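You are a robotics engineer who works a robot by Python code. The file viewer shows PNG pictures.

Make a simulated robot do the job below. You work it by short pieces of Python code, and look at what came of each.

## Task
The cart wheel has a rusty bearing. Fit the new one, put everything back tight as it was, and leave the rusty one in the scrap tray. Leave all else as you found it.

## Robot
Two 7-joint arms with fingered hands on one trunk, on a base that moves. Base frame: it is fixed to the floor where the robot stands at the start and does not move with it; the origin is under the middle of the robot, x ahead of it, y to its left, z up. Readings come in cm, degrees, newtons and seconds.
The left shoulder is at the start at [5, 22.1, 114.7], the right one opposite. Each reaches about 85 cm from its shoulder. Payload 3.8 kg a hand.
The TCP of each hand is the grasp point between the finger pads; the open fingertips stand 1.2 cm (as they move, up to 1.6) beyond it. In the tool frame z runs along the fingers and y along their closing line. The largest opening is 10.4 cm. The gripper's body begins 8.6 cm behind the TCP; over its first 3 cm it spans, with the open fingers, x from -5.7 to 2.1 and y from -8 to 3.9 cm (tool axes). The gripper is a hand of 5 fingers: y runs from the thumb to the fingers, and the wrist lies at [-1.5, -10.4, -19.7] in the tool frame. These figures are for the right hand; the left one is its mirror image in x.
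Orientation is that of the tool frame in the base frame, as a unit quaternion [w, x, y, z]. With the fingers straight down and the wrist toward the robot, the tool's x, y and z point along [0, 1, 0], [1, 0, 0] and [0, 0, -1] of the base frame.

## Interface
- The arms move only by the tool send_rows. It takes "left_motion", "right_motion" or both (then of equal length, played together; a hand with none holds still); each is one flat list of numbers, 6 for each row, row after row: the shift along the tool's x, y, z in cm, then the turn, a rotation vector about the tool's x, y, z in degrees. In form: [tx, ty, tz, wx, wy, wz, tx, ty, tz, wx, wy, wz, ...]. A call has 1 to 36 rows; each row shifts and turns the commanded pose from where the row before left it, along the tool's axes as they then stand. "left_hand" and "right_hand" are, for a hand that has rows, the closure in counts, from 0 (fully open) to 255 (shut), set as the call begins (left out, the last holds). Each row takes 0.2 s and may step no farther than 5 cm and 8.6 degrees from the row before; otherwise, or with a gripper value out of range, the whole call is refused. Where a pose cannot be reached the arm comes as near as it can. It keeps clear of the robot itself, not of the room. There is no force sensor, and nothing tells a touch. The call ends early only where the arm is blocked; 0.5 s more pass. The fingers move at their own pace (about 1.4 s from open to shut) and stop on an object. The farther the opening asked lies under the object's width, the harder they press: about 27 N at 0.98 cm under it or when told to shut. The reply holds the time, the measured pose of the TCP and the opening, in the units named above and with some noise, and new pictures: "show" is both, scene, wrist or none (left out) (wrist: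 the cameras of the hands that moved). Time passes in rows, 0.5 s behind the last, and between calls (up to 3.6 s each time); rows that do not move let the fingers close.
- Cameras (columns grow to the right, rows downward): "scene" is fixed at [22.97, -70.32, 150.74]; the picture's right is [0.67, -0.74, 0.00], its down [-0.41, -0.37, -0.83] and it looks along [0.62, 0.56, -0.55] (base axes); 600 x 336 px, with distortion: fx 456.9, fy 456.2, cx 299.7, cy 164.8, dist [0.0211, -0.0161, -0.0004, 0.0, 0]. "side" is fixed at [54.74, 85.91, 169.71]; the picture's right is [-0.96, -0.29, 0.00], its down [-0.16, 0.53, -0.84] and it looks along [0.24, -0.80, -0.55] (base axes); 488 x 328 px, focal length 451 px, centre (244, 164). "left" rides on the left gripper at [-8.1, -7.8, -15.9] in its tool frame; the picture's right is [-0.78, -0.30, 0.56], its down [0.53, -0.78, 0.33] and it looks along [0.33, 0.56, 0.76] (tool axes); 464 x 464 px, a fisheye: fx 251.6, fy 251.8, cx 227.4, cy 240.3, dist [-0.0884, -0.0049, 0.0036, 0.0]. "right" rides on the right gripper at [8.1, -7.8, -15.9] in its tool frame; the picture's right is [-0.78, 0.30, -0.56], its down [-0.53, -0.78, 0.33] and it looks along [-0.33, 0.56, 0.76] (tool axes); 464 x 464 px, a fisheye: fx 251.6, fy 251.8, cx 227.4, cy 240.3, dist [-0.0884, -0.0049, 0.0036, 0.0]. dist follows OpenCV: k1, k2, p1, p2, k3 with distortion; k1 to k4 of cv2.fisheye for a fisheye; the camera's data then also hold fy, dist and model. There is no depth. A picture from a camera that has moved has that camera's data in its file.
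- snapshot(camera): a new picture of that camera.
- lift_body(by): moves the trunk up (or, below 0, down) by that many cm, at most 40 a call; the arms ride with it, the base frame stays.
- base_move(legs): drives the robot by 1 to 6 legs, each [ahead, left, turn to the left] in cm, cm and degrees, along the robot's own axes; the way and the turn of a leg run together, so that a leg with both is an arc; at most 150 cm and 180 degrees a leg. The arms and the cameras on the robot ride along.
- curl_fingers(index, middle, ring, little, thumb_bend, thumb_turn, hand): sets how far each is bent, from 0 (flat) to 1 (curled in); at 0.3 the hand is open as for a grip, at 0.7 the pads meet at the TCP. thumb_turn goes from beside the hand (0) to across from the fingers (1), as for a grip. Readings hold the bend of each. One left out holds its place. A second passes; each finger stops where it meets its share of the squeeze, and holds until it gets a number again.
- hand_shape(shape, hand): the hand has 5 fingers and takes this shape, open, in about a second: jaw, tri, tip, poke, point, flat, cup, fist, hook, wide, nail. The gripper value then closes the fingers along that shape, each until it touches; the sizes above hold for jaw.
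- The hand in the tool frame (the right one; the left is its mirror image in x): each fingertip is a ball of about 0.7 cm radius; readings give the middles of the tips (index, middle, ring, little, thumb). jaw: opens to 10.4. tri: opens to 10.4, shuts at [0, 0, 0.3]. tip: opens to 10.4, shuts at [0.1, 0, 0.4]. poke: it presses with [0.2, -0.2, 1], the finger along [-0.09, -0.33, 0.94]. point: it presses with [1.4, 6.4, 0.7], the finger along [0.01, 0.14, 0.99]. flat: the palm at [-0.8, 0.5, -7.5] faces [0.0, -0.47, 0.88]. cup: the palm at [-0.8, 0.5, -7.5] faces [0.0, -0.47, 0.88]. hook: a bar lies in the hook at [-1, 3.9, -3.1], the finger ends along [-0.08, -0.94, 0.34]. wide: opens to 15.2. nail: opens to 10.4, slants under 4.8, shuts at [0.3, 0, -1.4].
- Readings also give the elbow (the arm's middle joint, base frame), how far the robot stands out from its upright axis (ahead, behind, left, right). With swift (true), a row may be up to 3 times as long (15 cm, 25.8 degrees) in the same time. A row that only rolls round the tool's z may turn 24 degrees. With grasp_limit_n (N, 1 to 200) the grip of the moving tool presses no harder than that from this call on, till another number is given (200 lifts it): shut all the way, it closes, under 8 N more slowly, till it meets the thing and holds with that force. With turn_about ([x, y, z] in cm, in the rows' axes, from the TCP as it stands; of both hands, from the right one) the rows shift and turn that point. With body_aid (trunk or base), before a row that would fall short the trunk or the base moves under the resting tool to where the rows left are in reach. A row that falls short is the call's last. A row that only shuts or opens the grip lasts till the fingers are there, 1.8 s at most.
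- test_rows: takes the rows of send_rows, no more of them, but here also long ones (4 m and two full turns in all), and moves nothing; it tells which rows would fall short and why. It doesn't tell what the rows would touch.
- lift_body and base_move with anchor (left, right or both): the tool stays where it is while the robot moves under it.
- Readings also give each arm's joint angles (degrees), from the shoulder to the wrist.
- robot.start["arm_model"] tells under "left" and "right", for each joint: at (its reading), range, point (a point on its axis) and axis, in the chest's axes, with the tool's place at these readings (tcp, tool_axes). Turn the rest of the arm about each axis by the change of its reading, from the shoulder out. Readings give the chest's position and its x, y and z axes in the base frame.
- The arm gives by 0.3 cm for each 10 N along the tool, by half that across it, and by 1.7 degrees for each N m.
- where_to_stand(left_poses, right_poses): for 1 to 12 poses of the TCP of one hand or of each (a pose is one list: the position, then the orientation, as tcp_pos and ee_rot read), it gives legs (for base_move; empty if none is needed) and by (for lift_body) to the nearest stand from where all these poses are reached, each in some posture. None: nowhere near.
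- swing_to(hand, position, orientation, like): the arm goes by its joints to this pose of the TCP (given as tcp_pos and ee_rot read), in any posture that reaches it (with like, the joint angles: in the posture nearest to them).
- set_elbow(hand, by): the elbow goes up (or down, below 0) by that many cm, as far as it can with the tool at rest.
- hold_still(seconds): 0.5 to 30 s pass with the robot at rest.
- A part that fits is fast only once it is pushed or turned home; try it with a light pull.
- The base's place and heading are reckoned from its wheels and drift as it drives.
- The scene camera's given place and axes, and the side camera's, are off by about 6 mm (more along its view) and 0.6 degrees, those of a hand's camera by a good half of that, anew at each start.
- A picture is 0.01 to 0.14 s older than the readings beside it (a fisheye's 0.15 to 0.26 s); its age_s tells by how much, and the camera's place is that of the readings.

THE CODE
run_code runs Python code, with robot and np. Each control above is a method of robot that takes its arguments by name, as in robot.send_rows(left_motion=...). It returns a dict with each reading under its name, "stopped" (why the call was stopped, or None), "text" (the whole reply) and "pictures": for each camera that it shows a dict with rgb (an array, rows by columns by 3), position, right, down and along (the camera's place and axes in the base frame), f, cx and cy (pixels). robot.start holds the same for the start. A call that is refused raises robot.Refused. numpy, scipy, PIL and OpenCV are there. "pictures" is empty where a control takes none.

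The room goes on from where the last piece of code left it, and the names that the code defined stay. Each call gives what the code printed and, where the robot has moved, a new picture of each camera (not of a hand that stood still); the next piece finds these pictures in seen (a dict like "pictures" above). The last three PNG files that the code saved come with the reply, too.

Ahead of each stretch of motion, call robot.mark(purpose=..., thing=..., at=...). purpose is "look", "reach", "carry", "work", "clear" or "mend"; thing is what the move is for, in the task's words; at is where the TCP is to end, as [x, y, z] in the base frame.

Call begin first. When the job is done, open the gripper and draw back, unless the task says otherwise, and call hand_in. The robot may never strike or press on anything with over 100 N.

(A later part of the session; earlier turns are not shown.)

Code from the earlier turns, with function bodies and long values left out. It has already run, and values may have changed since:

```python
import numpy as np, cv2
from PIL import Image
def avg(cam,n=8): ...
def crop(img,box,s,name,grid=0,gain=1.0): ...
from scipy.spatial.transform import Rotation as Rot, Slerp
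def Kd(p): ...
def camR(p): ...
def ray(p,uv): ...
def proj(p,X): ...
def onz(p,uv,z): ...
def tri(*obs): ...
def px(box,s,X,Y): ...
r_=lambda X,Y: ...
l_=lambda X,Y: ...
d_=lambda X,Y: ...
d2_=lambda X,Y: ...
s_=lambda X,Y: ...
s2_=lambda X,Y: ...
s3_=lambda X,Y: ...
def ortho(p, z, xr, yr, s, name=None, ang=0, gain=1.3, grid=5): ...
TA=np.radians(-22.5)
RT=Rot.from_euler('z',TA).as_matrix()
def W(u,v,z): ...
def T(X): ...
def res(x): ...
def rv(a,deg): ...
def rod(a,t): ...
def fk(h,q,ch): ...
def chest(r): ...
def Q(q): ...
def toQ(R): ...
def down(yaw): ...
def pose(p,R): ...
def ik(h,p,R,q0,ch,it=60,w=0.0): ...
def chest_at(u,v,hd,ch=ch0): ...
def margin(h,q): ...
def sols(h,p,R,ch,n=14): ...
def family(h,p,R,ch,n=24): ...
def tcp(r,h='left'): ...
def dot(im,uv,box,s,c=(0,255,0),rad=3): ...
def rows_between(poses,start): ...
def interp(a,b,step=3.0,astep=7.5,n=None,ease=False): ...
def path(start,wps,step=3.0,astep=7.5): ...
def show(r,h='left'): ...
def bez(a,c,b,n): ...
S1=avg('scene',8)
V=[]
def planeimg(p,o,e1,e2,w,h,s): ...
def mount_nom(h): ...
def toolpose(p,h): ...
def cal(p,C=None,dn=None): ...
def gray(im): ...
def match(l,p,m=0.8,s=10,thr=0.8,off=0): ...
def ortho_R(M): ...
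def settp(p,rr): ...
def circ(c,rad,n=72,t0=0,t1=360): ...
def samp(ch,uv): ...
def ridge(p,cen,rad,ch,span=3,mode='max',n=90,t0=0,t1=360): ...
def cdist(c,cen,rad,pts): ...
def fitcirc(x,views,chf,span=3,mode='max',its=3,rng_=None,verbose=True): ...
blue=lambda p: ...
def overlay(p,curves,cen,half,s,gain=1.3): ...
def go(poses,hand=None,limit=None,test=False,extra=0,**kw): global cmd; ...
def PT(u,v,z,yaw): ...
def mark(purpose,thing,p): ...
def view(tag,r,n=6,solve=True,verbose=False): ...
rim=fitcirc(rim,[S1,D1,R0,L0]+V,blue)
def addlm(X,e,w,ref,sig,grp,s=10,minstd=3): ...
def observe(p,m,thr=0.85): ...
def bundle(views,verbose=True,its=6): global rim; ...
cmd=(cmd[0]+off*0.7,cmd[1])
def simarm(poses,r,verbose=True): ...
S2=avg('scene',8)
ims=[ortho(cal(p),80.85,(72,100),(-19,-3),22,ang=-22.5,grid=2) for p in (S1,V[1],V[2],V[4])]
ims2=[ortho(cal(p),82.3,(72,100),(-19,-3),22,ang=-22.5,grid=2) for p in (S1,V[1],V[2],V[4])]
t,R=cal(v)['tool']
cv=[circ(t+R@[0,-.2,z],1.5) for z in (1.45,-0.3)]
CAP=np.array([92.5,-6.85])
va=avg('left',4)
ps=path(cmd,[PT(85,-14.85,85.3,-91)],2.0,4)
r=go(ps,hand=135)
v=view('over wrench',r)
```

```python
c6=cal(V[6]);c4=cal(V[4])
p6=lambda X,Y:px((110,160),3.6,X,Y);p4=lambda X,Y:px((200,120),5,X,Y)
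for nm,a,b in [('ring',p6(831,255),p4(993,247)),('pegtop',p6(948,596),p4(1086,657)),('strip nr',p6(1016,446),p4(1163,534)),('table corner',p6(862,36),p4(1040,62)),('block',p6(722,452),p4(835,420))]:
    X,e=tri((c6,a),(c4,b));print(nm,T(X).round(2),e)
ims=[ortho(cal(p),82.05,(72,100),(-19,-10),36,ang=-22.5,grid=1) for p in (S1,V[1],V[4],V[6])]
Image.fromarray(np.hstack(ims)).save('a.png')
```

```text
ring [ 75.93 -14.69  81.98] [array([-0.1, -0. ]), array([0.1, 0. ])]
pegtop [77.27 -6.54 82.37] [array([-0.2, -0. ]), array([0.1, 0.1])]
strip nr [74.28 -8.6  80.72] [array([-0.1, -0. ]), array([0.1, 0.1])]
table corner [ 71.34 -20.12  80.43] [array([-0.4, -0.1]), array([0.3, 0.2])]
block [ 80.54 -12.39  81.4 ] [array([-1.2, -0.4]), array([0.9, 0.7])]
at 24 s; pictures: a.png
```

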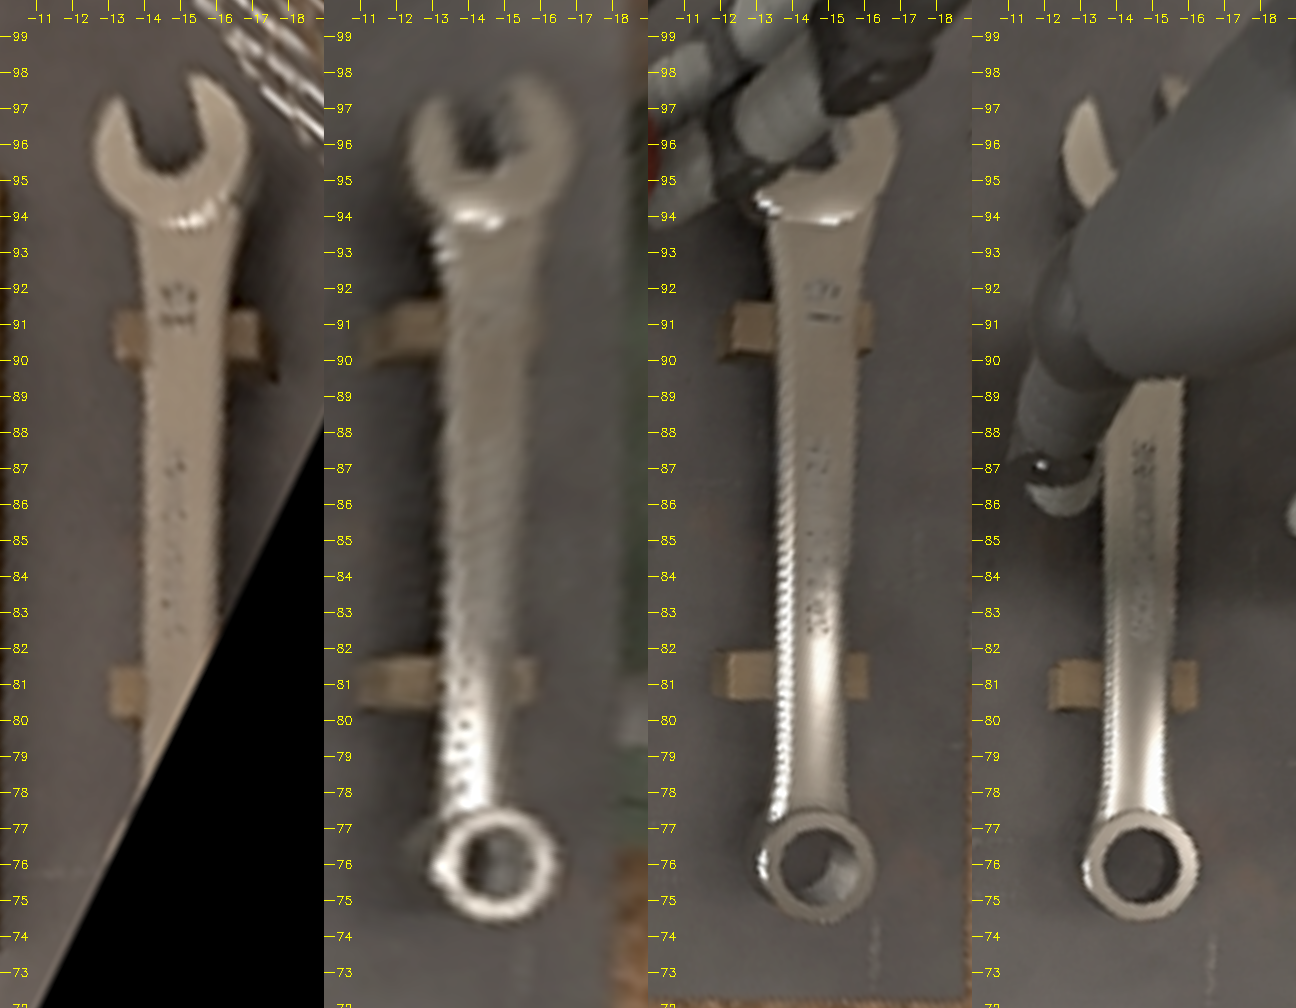

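```python
def ball(c,X,rad,n=40):
    d=X-c['position'];d/=np.linalg.norm(d);a=np.cross(d,[0,0,1.]);a/=np.linalg.norm(a);b=np.cross(d,a);t=np.linspace(0,2*np.pi,n)
    return X+rad*(np.outer(np.cos(t),a)+np.outer(np.sin(t),b))
def tipsov(p,half=50,s=6,extra=[]):
    c=cal(p);t,R=c['tool'];return overlay(p,[ball(c,t+R@np.array(x),0.7) for x in p['r']['left_fingertips']]+extra,t,half,s,1.5)
Image.fromarray(np.hstack([tipsov(V[6]),tipsov(V[1])])).save('a.png')
S3=avg('scene',8);S3['kind']='scene';S3['pre']=1
c=cal(S3);t,R=cal(V[6])['tool']
Image.fromarray(overlay(S3,[ball(c,t+R@np.array(x),0.7) for x in V[6]['r']['left_fingertips']],t,34,12,1.5)).save('b.png')
```

```text
at 24 s; pictures: a.png, b.png
```

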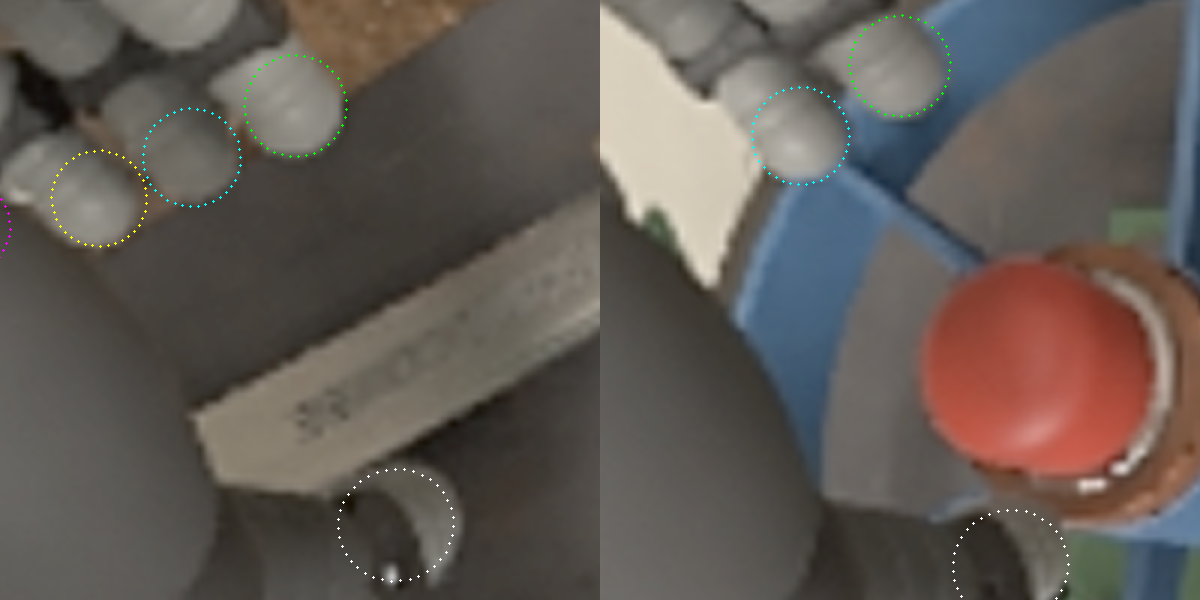

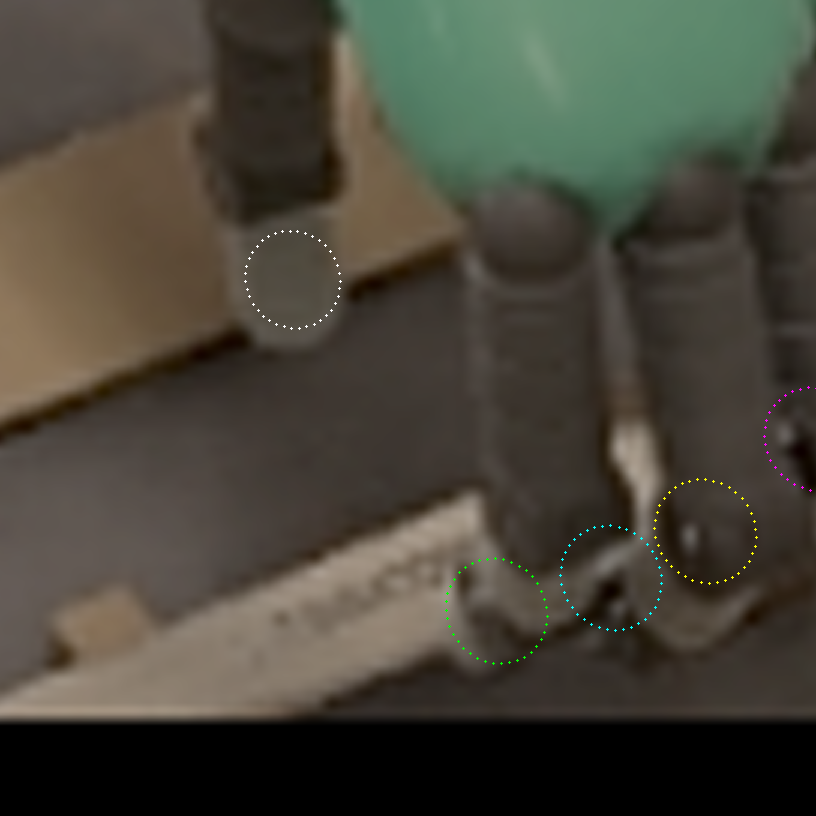

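```python
WRG=PT(84.9,-14.93,81.78,-90.9)
r=go(path(cmd,[WRG],1.3))
r=go([],hand=255,limit=200,extra=1)
v=view('wrench gripped',r);print(r['left_bend'])
crop(v['rgb'],(110,160,440,400),3.6,'a.png',10,1.3)
Image.fromarray(np.hstack([ortho(cal(p),82.05,(72,100),(-19,-10),36,ang=-22.5,grid=1) for p in (S1,V[6],v)])).save('b.png')
```

```text
t 24.8 stopped None | tcp(uvz) [ 85.1  -14.92  81.88] yaw -90.7 z [ 0.002  0.002 -1.   ] | w 4.92 | q [58.1, -1.1, -61.5, 75.8, 61.5, -69.8, -31.2] elbow [69. 23. 97.]
   read-cmd [0.2  0.01 0.1 ] [ 0.14  0.09 -0.22] tips [[-0.63, 3.09, 0.41], [1.14, 3.2, 0.33], [2.66, 3.3, 0.02], [4.31, 3.39, -1.21], [0.04, -3.18, 0.24]]
t 26.9 stopped None | tcp(uvz) [ 85.11 -14.94  81.84] yaw -90.7 z [ 0.002  0.002 -1.   ] | w 1.22 | q [58.1, -1.1, -61.5, 75.7, 61.5, -69.7, -31.3] elbow [69. 23. 97.]
   read-cmd [ 0.21 -0.01  0.06] [ 0.14  0.09 -0.22] tips [[-0.73, 1.31, 0.32], [1.08, 1.22, 0.33], [2.79, 1.05, 0.14], [4.29, 0.88, -1.24], [-0.04, -1.58, 0.24]]
view 7 wrench gripped n 4 tool [ 84.93 -15.02  81.81] tool-cmd [ 0.03 -0.09  0.03] [ 0.14 -0.19 -0.04] mount [ 0.23 -0.22  0.16 -0.47  0.15 -0.18]
[0.65, 0.66, 0.67, 0.7, 0.62, 1.0]
at 27 s; pictures: scene, left, side, a.png, b.png
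```

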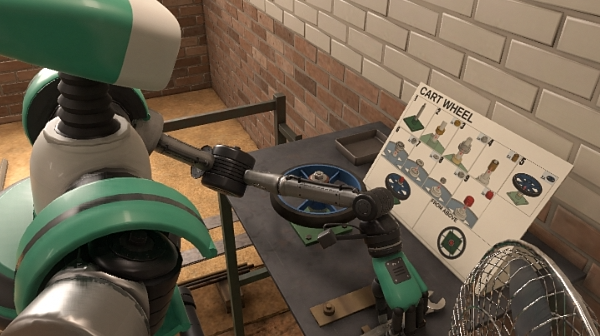

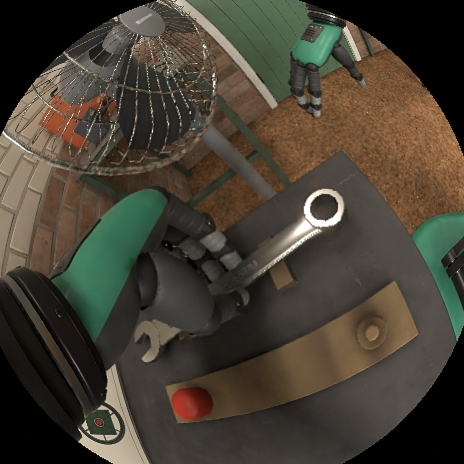

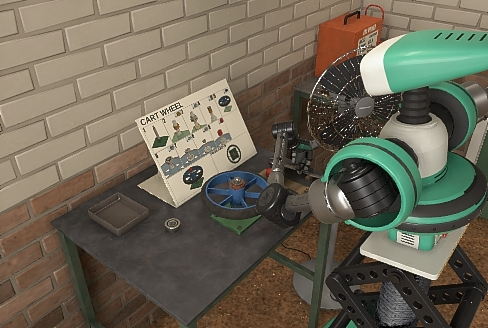

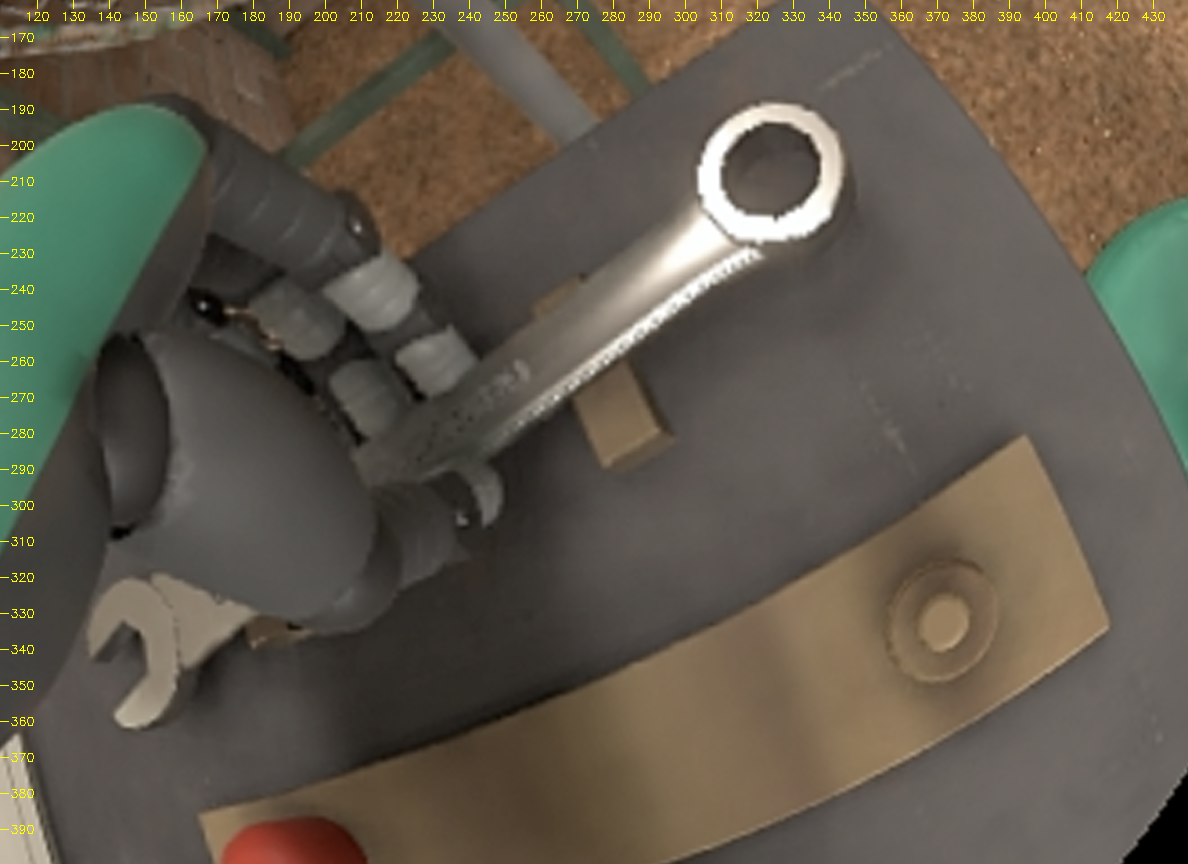

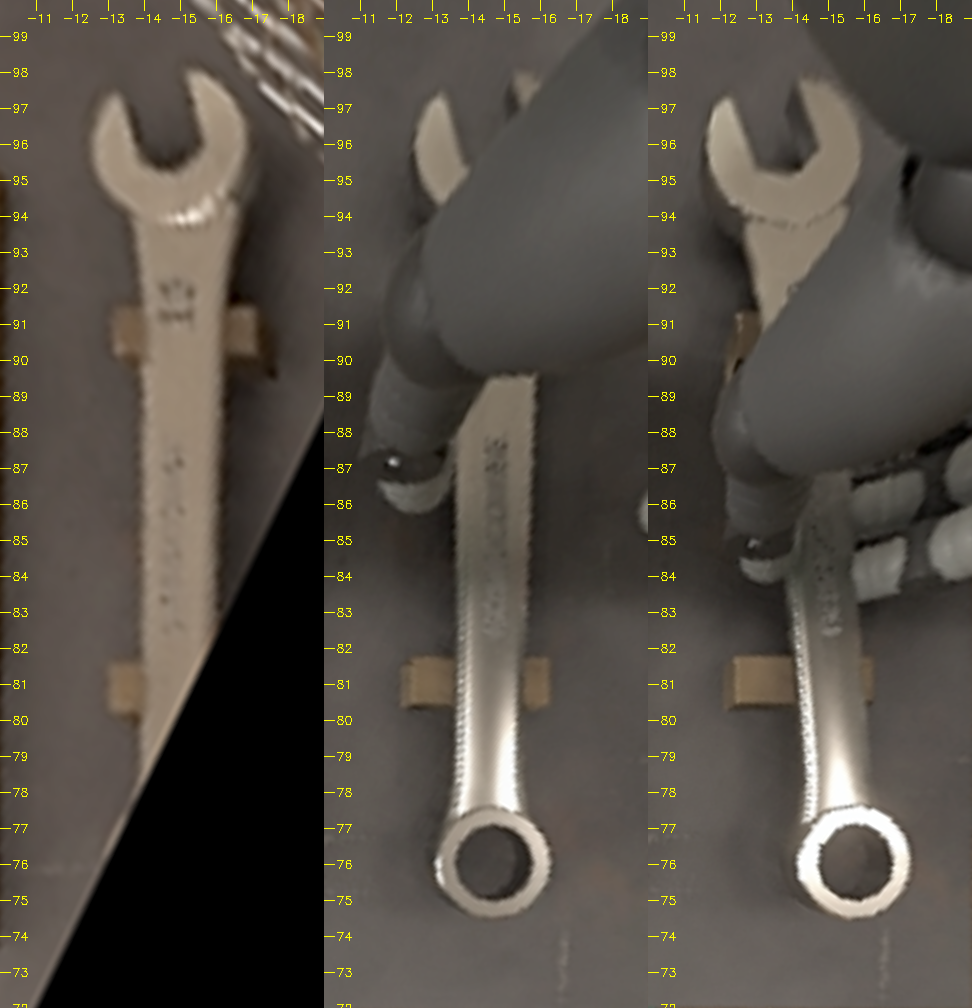

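```python
V7=avg('left',16);V[7]['rgb']=V7['rgb']
a=ortho(cal(V[7]),82.05,(93,99),(-17,-11),100,ang=-22.5,grid=1);b=ortho(cal(S1),82.05,(93,99),(-18,-12),100,ang=-22.5,grid=1)
Image.fromarray(np.hstack([a,b])).save('a.png')
Image.fromarray(np.hstack([crop(V[7]['rgb'],(125,310,185,370),10,None,10,1.3),crop(V[7]['rgb'],(295,180,355,240),10,None,10,1.0)])).save('b.png')
```

```text
at 27 s; pictures: a.png, b.png
```

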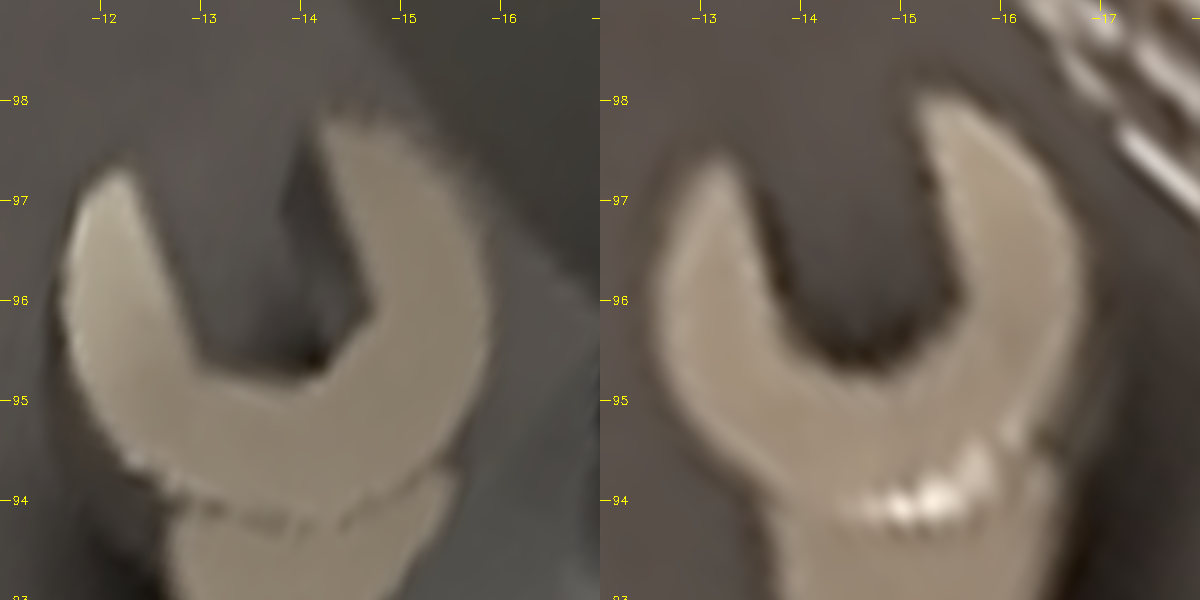

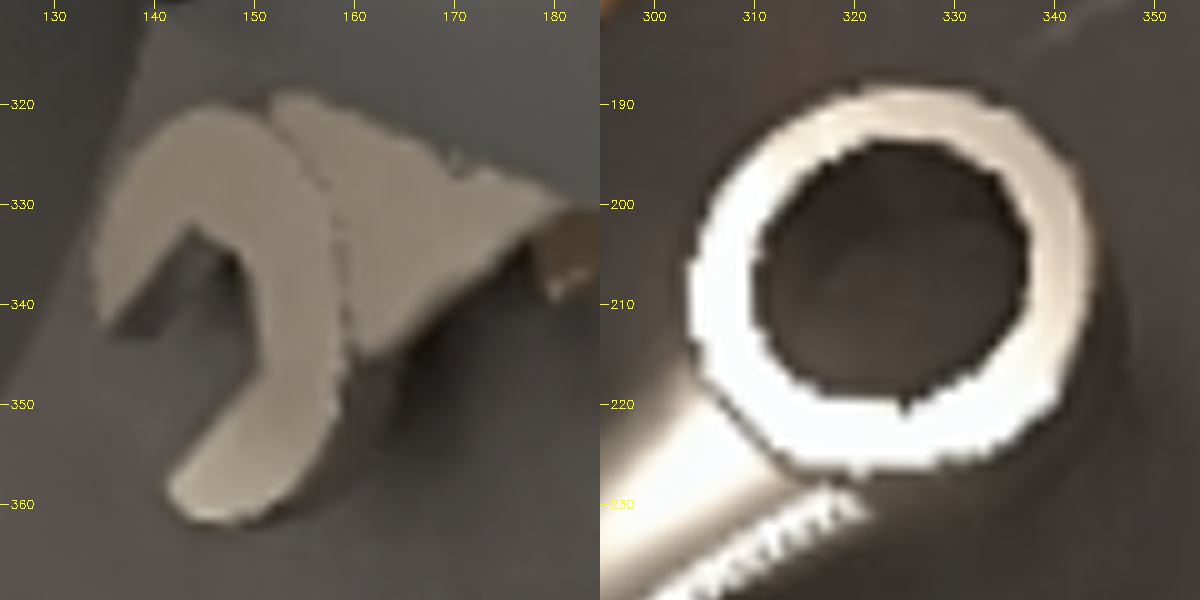

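```python
# wrench frame: origin at the nut seat on the top face, x along the slot, z up
a_=np.radians(19.5);RW0=RT@Rot.from_euler('z',a_).as_matrix();OW0=W(96.12,-13.71,82.05)
def w_(X,Y): return RW0.T@(W(99-Y/100,-11-X/100,82.05)-OW0)
def poly(pts,step=0.12):
    o=[]
    for a,b in zip(pts[:-1],pts[1:]):
        n=max(1,int(np.linalg.norm(b-a)/step));o+=[a+(b-a)*t for t in np.arange(n)/n]
    return np.array(o)
JAWIN=[w_(*q) for q in [(130,175),(200,370),(305,385),(378,310),(315,130)]]
JAWOUT=[w_(*q) for q in [(120,172),(85,200),(63,290),(80,380),(130,455),(215,510),(300,522),(380,500),(450,430),(485,350),(485,260),(445,180),(380,125),(325,120)]]
RINGC=RW0.T@(W(76.1,-15.72,82.05)-OW0)
t7,R7=cal(V[7])['tool'];WT=(R7.T@(OW0-t7),R7.T@RW0);WT0=WT;print(WT[0].round(2),np.array(JAWIN).round(2),RINGC)
def wcurves(o,Rw):
    t=np.linspace(0,2*np.pi,40)
    return [o+poly(JAWIN)@Rw.T,o+poly(JAWOUT)@Rw.T,o+np.vstack([RINGC+rr*np.c_[np.cos(t),np.sin(t),0*t] for rr in(1.03,1.53)])@Rw.T]
def wworld(tool,wt=None):
    wt=wt or WT;return tool[0]+tool[1]@wt[0],tool[1]@wt[1]
def tool_for(o,head,wt=None,level=True):
    wt=wt or WT;Rw=RT@Rot.from_euler('z',np.radians(head)).as_matrix();R=Rw@wt[1].T;return o-R@wt[0],R
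def hexpts(c,z0,z1,ang,af=1.9):
    a=np.radians(ang+60*np.arange(7))+TA;v=af/np.sqrt(3)*np.c_[np.cos(a),np.sin(a),0*a]
    return [poly([W(*c,z)+q for q in v],0.15) for z in (z0,z1)]
AX=rim[:2].copy();print(rim)
pre=tool_for(W(AX[0]-2.8,AX[1],96.6),0);print(T(pre[0]))
ps=path(cmd,[(cmd[0]+[0,0,1.0],cmd[1],0.5),(cmd[0]+W(-0.2,0.3,3.5),cmd[1],1.3)])
ps+=bez(ps[-1],W(80,-10,99),pre,14)
print([T(p).round(1) for p,R in ps]);go(ps,test=True);simarm(ps,r)
mark('carry','wrench to the nut',pre[0])
r=go(ps)
v=view('wrench before nut',r,10)
c=cal(v);o,Rw=wworld(c['tool'])
Image.fromarray(np.hstack([overlay(v,wcurves(o,Rw)+hexpts(AX,93.5,94.55,0),o,36,9),overlay(v,wcurves(o,Rw),o+Rw@RINGC,36,9,1.0)])).save('a.png')
```

```text
[11.17 -1.48 -0.27] [[ 1.54  0.95  0.  ]
 [-0.54  0.94  0.  ]
 [-1.03  0.    0.  ]
 [-0.56 -0.94  0.  ]
 [ 1.34 -0.94  0.  ]] [-19.54263444   4.78810392   0.        ]
[87.57591441 17.31103483 90.76221865  9.21052955]
[73.78869409 19.81498462 96.36108282]
[array([ 84.9, -14.9,  82.3]), array([ 84.9, -14.9,  82.8]), array([ 84.8, -14.8,  84. ]), array([ 84.7, -14.6,  85.3]), array([ 84. , -13.8,  87.2]), array([ 83.3, -12.8,  88.9]), array([ 82.6, -11.5,  90.4]), array([81.9, -9.9, 91.8]), array([81.2, -8.1, 93. ]), array([80.4, -6. , 94. ]), array([79.6, -3.7, 94.9]), array([78.8, -1.1, 95.6]), array([78. ,  1.7, 96.2]), array([77.2,  4.8, 96.5]), array([76.4,  8.2, 96.7]), array([75.5, 11.8, 96.8]), array([74.7, 15.7, 96.7]), array([73.8, 19.8, 96.4])]
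18 rows: every row is in reach
min forearm-axis clearance (np.float64(7.9), 0, array([69., 23., 97.]), array([ 58.,  -1., -61.,  76.,  62., -70., -31.])) end q [ 40.  53. -21. 127. 105. -99. -50.] elbow [ 58.  49. 100.] err 0.00
t 31.2 stopped None | tcp(uvz) [73.77 20.16 96.64] yaw -110.2 z [ 0.    -0.002 -1.   ] | w 0.0 | q [39.7, 54.6, -20.8, 126.7, 105.9, -98.3, -51.1] elbow [ 57.  49. 101.]
   read-cmd [-0.02  0.34  0.28] [-0.25  0.23 -0.16] tips [[-0.72, 0.02, 0.26], [1.13, 0.65, 0.49], [2.79, 0.34, 0.04], [4.3, 0.6, -1.23], [0.08, 0.85, -0.3]]
view 8 wrench before nut n 6 tool [73.77 20.13 96.51] tool-cmd [-0.02  0.31  0.15] [-0.36  0.46  0.08] mount [ 0.22 -0.18  0.16 -0.45  0.15 -0.15]
at 31 s; pictures: scene, left, side, a.png
```

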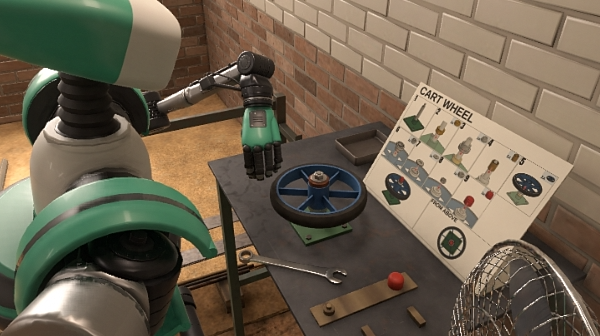

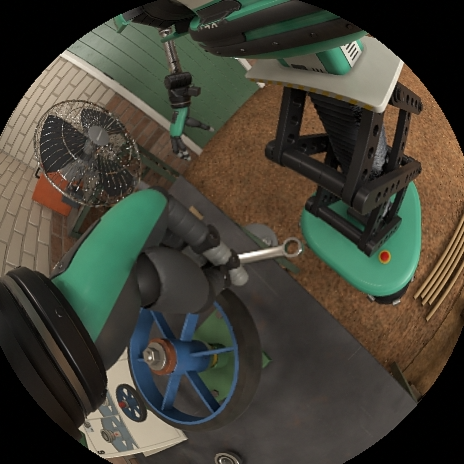

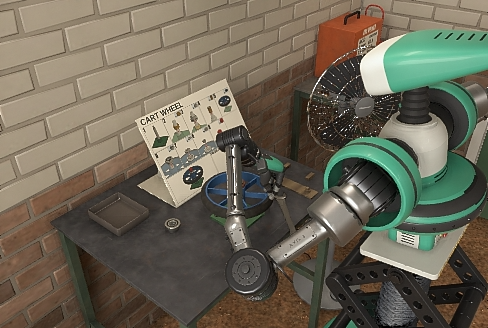

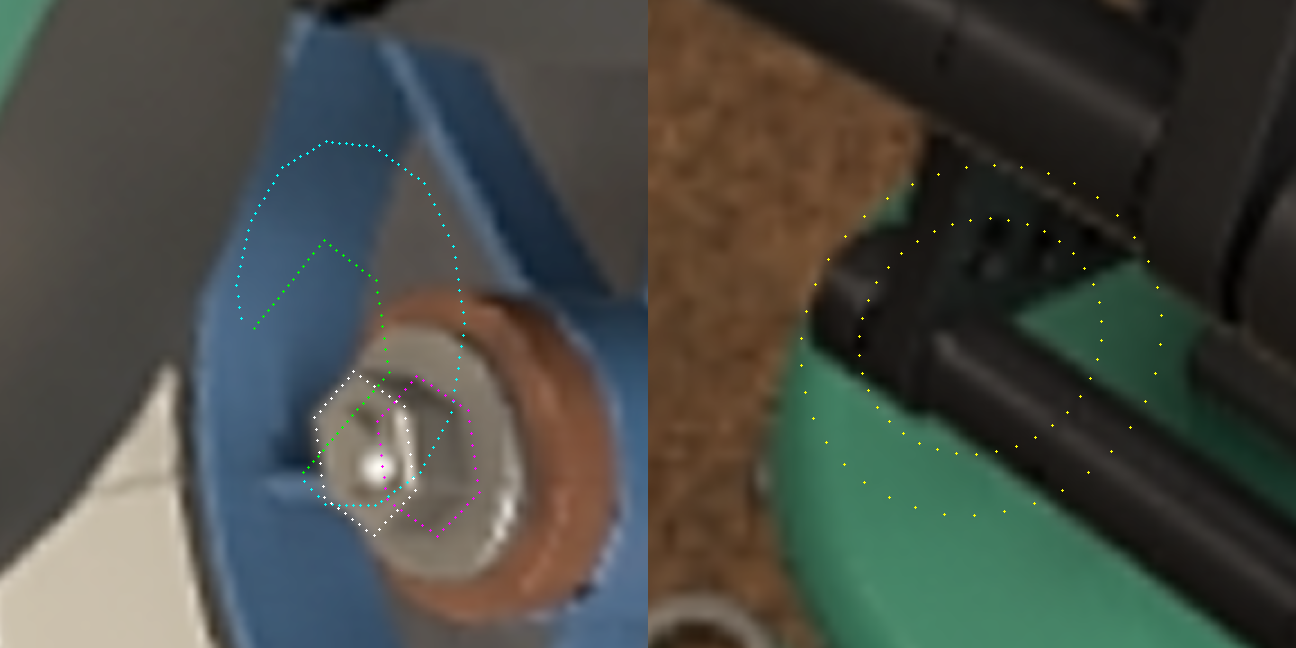

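```python
def fixed(cam,n=8):
    p=avg(cam,n);p['kind']=cam;p['pre']=1;return p
S4=fixed('scene');D4=fixed('side')
ims=[ortho(cal(p),81.0,(60,100),(-20,30),14,ang=-22.5,grid=2) for p in (S4,V[8])]
Image.fromarray(np.hstack(ims)).save('a.png')
Image.fromarray(np.hstack([crop(p['rgb'],(225,150,455,336),3,None,0,1.3) for p in (S1,S4)])).save('b.png')
crop(S4['rgb'],(230,238,360,295),9,'c.png',10,1.3)
```

```text
at 31 s; pictures: a.png, b.png, c.png
```

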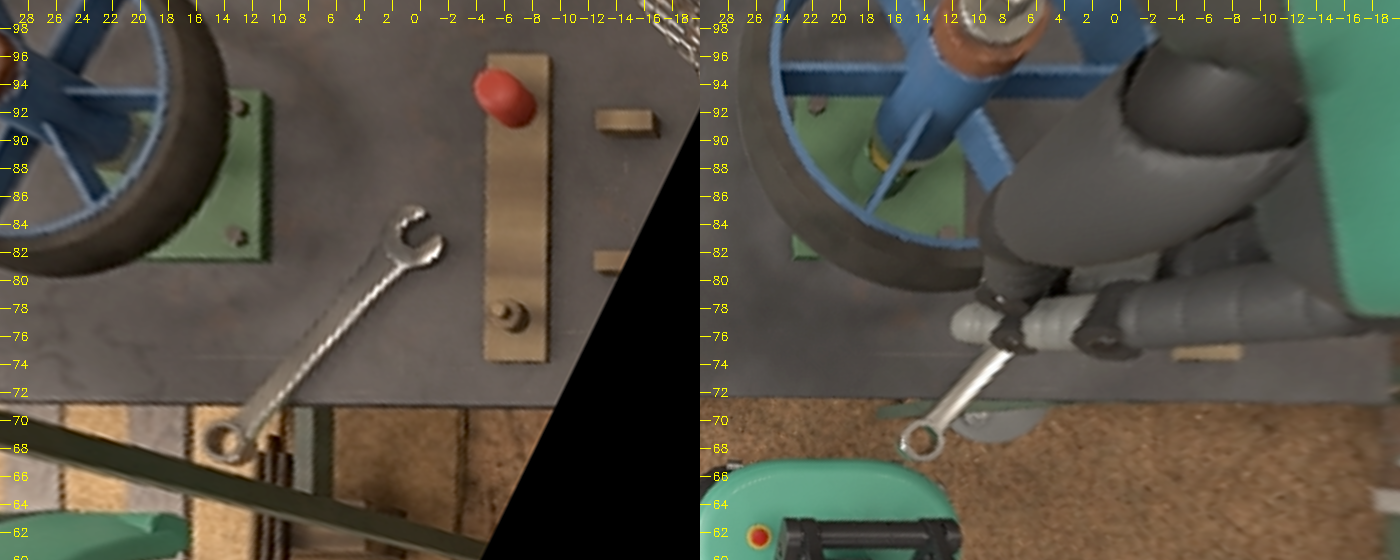

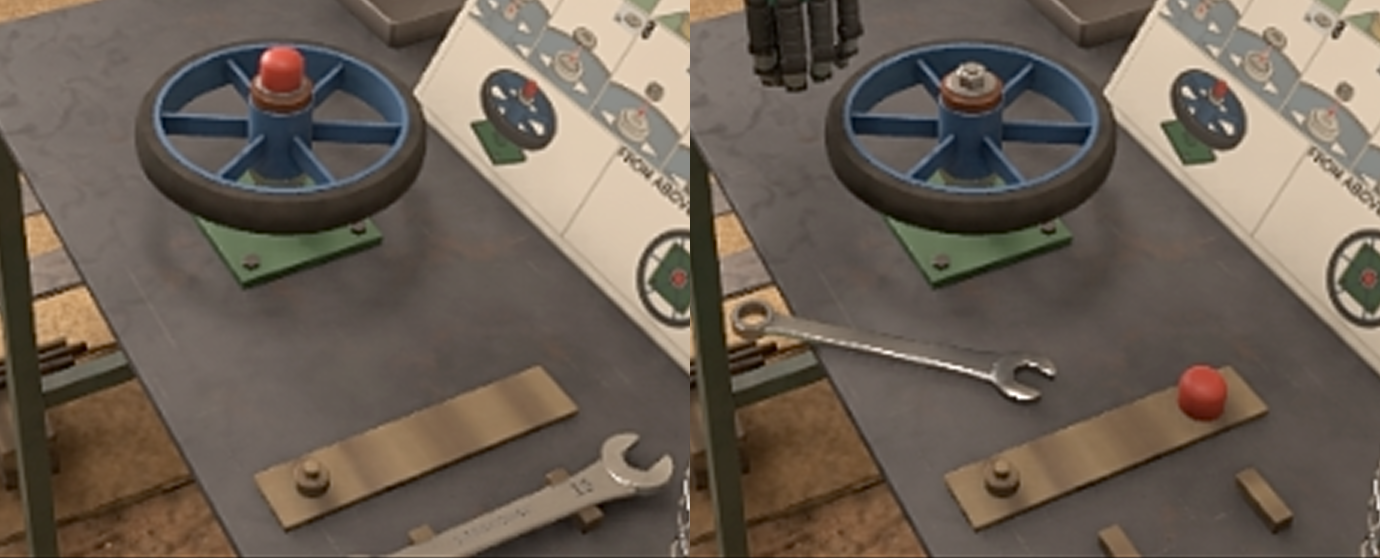

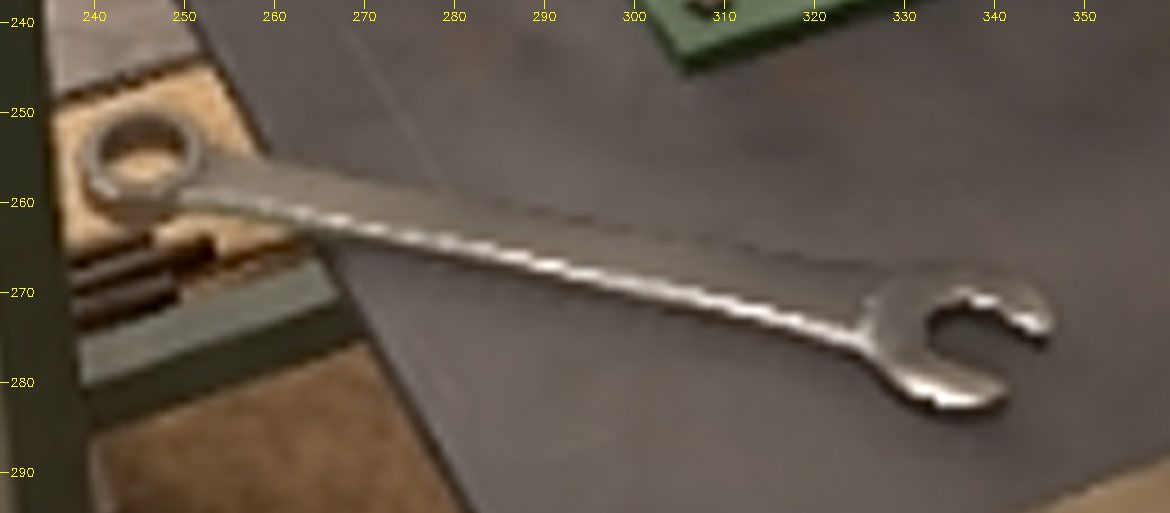

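```python
ch=chest(r)
def chk(h,p,R,nm):
    s=sols(h,p,R,ch,12)
    print(h,nm,[(q.round(0).tolist(),round(margin(h,q)),T(fk(h,q,ch)[3][3]).round(0).tolist()) for q in s[:2]])
for y in (47,30,15): chk('left',W(76.9,5.85,80.6),down(y),'COM %d'%y)
chk('right',W(76.9,5.85,80.6),down(47),'COM 47')
for y in (-133,-110,-90,-43): chk('left',W(68.5,13.6,81),down(y),'ring %d'%y)
for y in (-130,-110,-90,-60,0,45,70,90): chk('left',W(82,42,80.6),down(y),'free %d'%y)
# tyre profile
cv=[circ(W(*AX,z),rr,200) for z,rr in [(90.8,9.2),(90.0,10.6),(88.8,11.0),(87.4,10.6)]]
Image.fromarray(np.hstack([overlay(S4,cv,W(*AX,88),56,6),overlay(V[1],cv,W(*AX,88),112,3)])).save('a.png')
```

```text
left COM 47 [([2.0, -13.0, -44.0, 116.0, 125.0, 109.0, -114.0], 6, [45.0, 17.0, 87.0]), ([6.0, -9.0, -47.0, 116.0, -50.0, -114.0, 70.0], 1, [47.0, 19.0, 86.0])]
left COM 30 [([110.0, 8.0, -125.0, 122.0, -119.0, 87.0, -30.0], 22, [75.0, 28.0, 119.0]), ([101.0, 14.0, -119.0, 122.0, -126.0, 95.0, -35.0], 20, [75.0, 30.0, 115.0])]
left COM 15 [([1.0, 0.0, -44.0, 127.0, 144.0, 98.0, -135.0], 17, [44.0, 24.0, 85.0]), ([-2.0, -3.0, -42.0, 127.0, -39.0, -95.0, 42.0], 17, [43.0, 22.0, 86.0])]
right COM 47 [([38.0, 36.0, -62.0, 128.0, 28.0, -72.0, 27.0], 16, [60.0, -33.0, 94.0]), ([86.0, 40.0, -107.0, 128.0, 35.0, -54.0, 59.0], 16, [70.0, -35.0, 109.0])]
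left ring -133 [([63.0, 57.0, -79.0, 124.0, 100.0, -72.0, -74.0], 20, [61.0, 49.0, 105.0]), ([31.0, 46.0, -44.0, 124.0, -94.0, 93.0, 107.0], 20, [56.0, 46.0, 95.0])]
left ring -110 [([9.0, 36.0, -22.0, 131.0, 71.0, -96.0, -60.0], 13, [49.0, 42.0, 90.0]), ([81.0, 65.0, -100.0, 131.0, -82.0, 50.0, 125.0], 13, [60.0, 51.0, 110.0])]
left ring -90 [([-44.0, 141.0, 18.0, 138.0, 126.0, -3.0, -53.0], 6, [66.0, 44.0, 127.0]), ([13.0, 58.0, -33.0, 138.0, 71.0, -68.0, -37.0], 6, [50.0, 50.0, 98.0])]
left ring -43 []
left free -130 [([62.0, 67.0, -65.0, 79.0, 110.0, -98.0, -121.0], 17, [58.0, 52.0, 107.0]), ([-55.0, 130.0, 17.0, 79.0, 156.0, -74.0, -142.0], 8, [64.0, 48.0, 121.0])]
left free -110 [([98.0, 73.0, -113.0, 83.0, -50.0, 77.0, 67.0], 34, [57.0, 53.0, 113.0]), ([46.0, 70.0, -47.0, 83.0, 111.0, -90.0, -106.0], 25, [55.0, 53.0, 106.0])]
left free -90 [([84.0, 81.0, -98.0, 90.0, -52.0, 67.0, 84.0], 48, [53.0, 54.0, 113.0]), ([53.0, 80.0, -63.0, 90.0, -58.0, 71.0, 86.0], 44, [52.0, 54.0, 110.0])]
left free -60 [([-9.0, 67.0, 10.0, 102.0, 99.0, -65.0, -61.0], 42, [45.0, 53.0, 104.0]), ([-6.0, 59.0, 13.0, 102.0, 92.0, -73.0, -60.0], 42, [45.0, 51.0, 100.0])]
left free 0 [([-14.0, 36.0, 22.0, 124.0, 40.0, -71.0, 5.0], 20, [40.0, 44.0, 92.0]), ([-4.0, 16.0, 27.0, 124.0, 31.0, -82.0, -12.0], 20, [42.0, 36.0, 87.0])]
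left free 45 [([36.0, 86.0, -54.0, 128.0, 32.0, -75.0, 100.0], 16, [49.0, 55.0, 112.0]), ([-2.0, 14.0, 13.0, 128.0, -6.0, -91.0, 36.0], 16, [44.0, 34.0, 86.0])]
left free 70 [([82.0, 77.0, -99.0, 123.0, 41.0, -91.0, 124.0], 21, [55.0, 54.0, 112.0]), ([56.0, 77.0, -71.0, 123.0, -143.0, 94.0, -60.0], 21, [53.0, 54.0, 109.0])]
left free 90 [([15.0, -10.0, 14.0, 116.0, 132.0, 103.0, -124.0], 12, [52.0, 22.0, 86.0]), ([14.0, -5.0, 12.0, 116.0, -44.0, -106.0, 60.0], 9, [52.0, 24.0, 86.0])]
at 31 s; pictures: a.png
```

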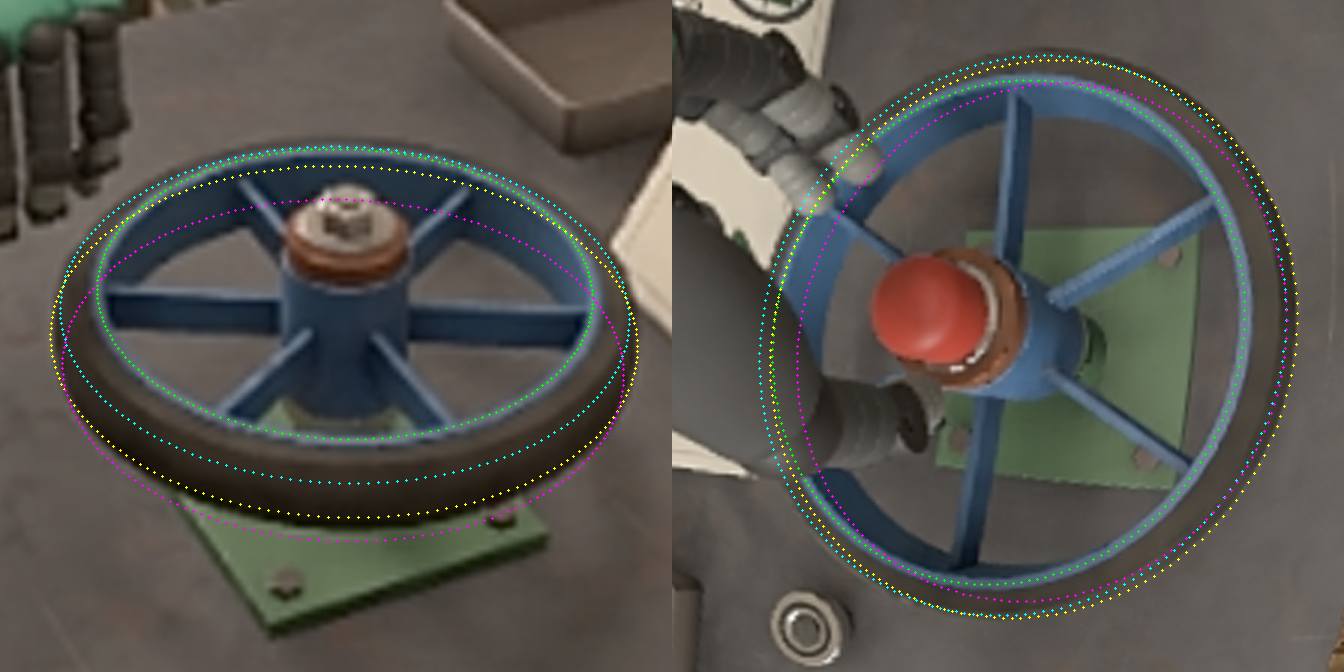

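```python
RING=np.array([68.6,13.9])
ps=path(cmd,[PT(RING[0]-0.05,RING[1]-0.25,84.3,-125)],2.5,5)
go(ps+path(ps[-1],[PT(*RING,81,-125),PT(67.4,6.6,81.3,-103),PT(69.2,-1.3,81.3,-82)]),test=True);simarm(ps+path(ps[-1],[PT(*RING,81,-125),PT(67.4,6.6,81.3,-103),PT(69.2,-1.3,81.3,-82)]),r)
mark('mend','dropped wrench: slide it clear of the wheel',W(*RING,81.1))
r=robot.hand_shape(shape='tri',hand='left')
r=go(ps,hand=140)
v=view('over ring',r)
Image.fromarray(np.hstack([ortho(cal(p),81.15,(64,88),(-4,18),28,ang=-22.5,grid=1) for p in (S4,v)])).save('a.png')
```

```text
14 rows: every row is in reach
min forearm-axis clearance (np.float64(9.8), 7, array([55., 46., 95.]), array([ 27.,  48., -40., 126.,  84., -89., -68.])) end q [ 25.  26. -52. 130.  42. -80. -14.] elbow [55. 37. 89.] err 0.00
t 34.0 stopped None | tcp(uvz) [68.88 13.51 84.32] yaw -125.1 z [ 0.     0.002 -1.   ] | w 4.7 | q [30.7, 46.7, -38.4, 128.4, 87.9, -92.5, -63.6] elbow [56. 46. 96.]
   read-cmd [ 0.33 -0.14  0.02] [ 0.1  -0.06  0.14] tips [[-0.76, 2.96, 0.37], [0.87, 3.02, 0.45], [2.53, -0.65, -5.52], [3.74, -0.88, -6.07], [-0.02, -3.08, 0.26]]
view 9 over ring n 6 tool [68.88 13.53 84.16] tool-cmd [ 0.33 -0.12 -0.14] [-0.13 -0.26  0.49] mount [ 0.27 -0.25  0.17 -0.44  0.17 -0.18]
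at 34 s; pictures: scene, left, side, a.png
```

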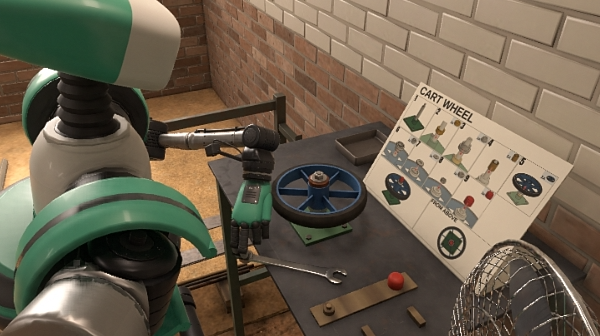

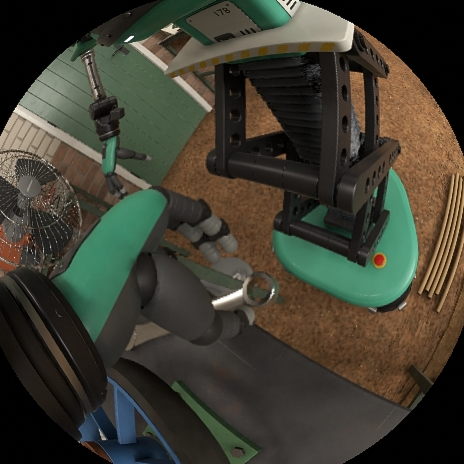

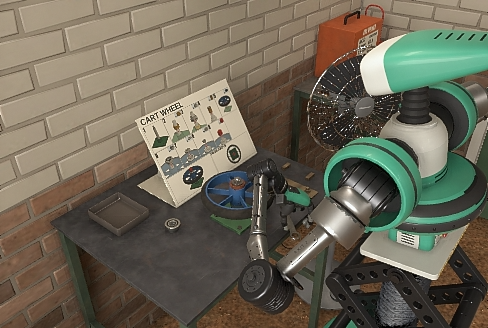

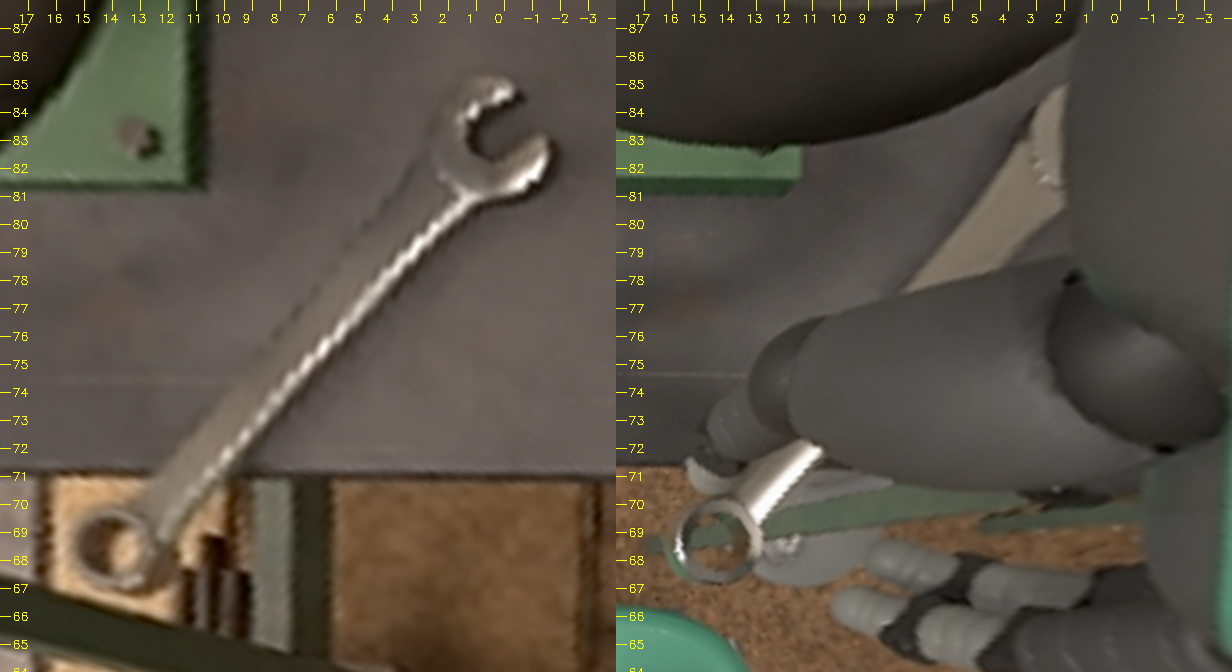

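```python
def anchor(v=None,k=1.0):
    global cmd
    t,R=cal(v or V[-1])['tool'];cmd=(cmd[0]+k*(t-cmd[0]),cmd[1])
anchor()
RING=np.array([68.62,14.1])
r=go(path(cmd,[PT(*RING,82.6,-125),PT(*RING,81.05,-125)],0.9))
r=go([],hand=255,limit=14,extra=1)
v=view('ring gripped',r)
S5=fixed('scene')
Image.fromarray(np.hstack([tipsov(v),overlay(S5,[],W(*RING,81),25,12,1.5)])).save('a.png')
```

```text
t 35.1 stopped None | tcp(uvz) [68.53 14.18 81.18] yaw -125.0 z [-0.002  0.    -1.   ] | w 4.71 | q [27.0, 48.1, -39.7, 126.7, 85.0, -89.3, -67.8] elbow [55. 46. 96.]
   read-cmd [-0.09  0.08  0.13] [-0.06 -0.1   0.04] tips [[-0.76, 2.96, 0.37], [0.87, 3.02, 0.45], [2.53, -0.65, -5.52], [3.67, -0.8, -6.19], [-0.02, -3.08, 0.26]]
t 36.6 stopped None | tcp(uvz) [68.52 14.17 81.21] yaw -125.0 z [ 0.     0.002 -1.   ] | w 2.42 | q [27.0, 48.1, -39.7, 126.7, 85.0, -89.3, -67.8] elbow [55. 46. 96.]
   read-cmd [-0.1   0.07  0.16] [ 0.1  -0.06  0.04] tips [[-0.92, 1.56, 0.35], [0.87, 1.93, 0.44], [2.55, -0.66, -5.55], [3.66, -0.81, -6.28], [0.01, -2.21, 0.35]]
view 10 ring gripped n 6 tool [68.46 14.14 81.14] tool-cmd [-0.16  0.04  0.09] [-0.1  -0.1   0.27] mount [ 0.28 -0.26  0.17 -0.42  0.16 -0.18]
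at 37 s; pictures: scene, left, side, a.png
```

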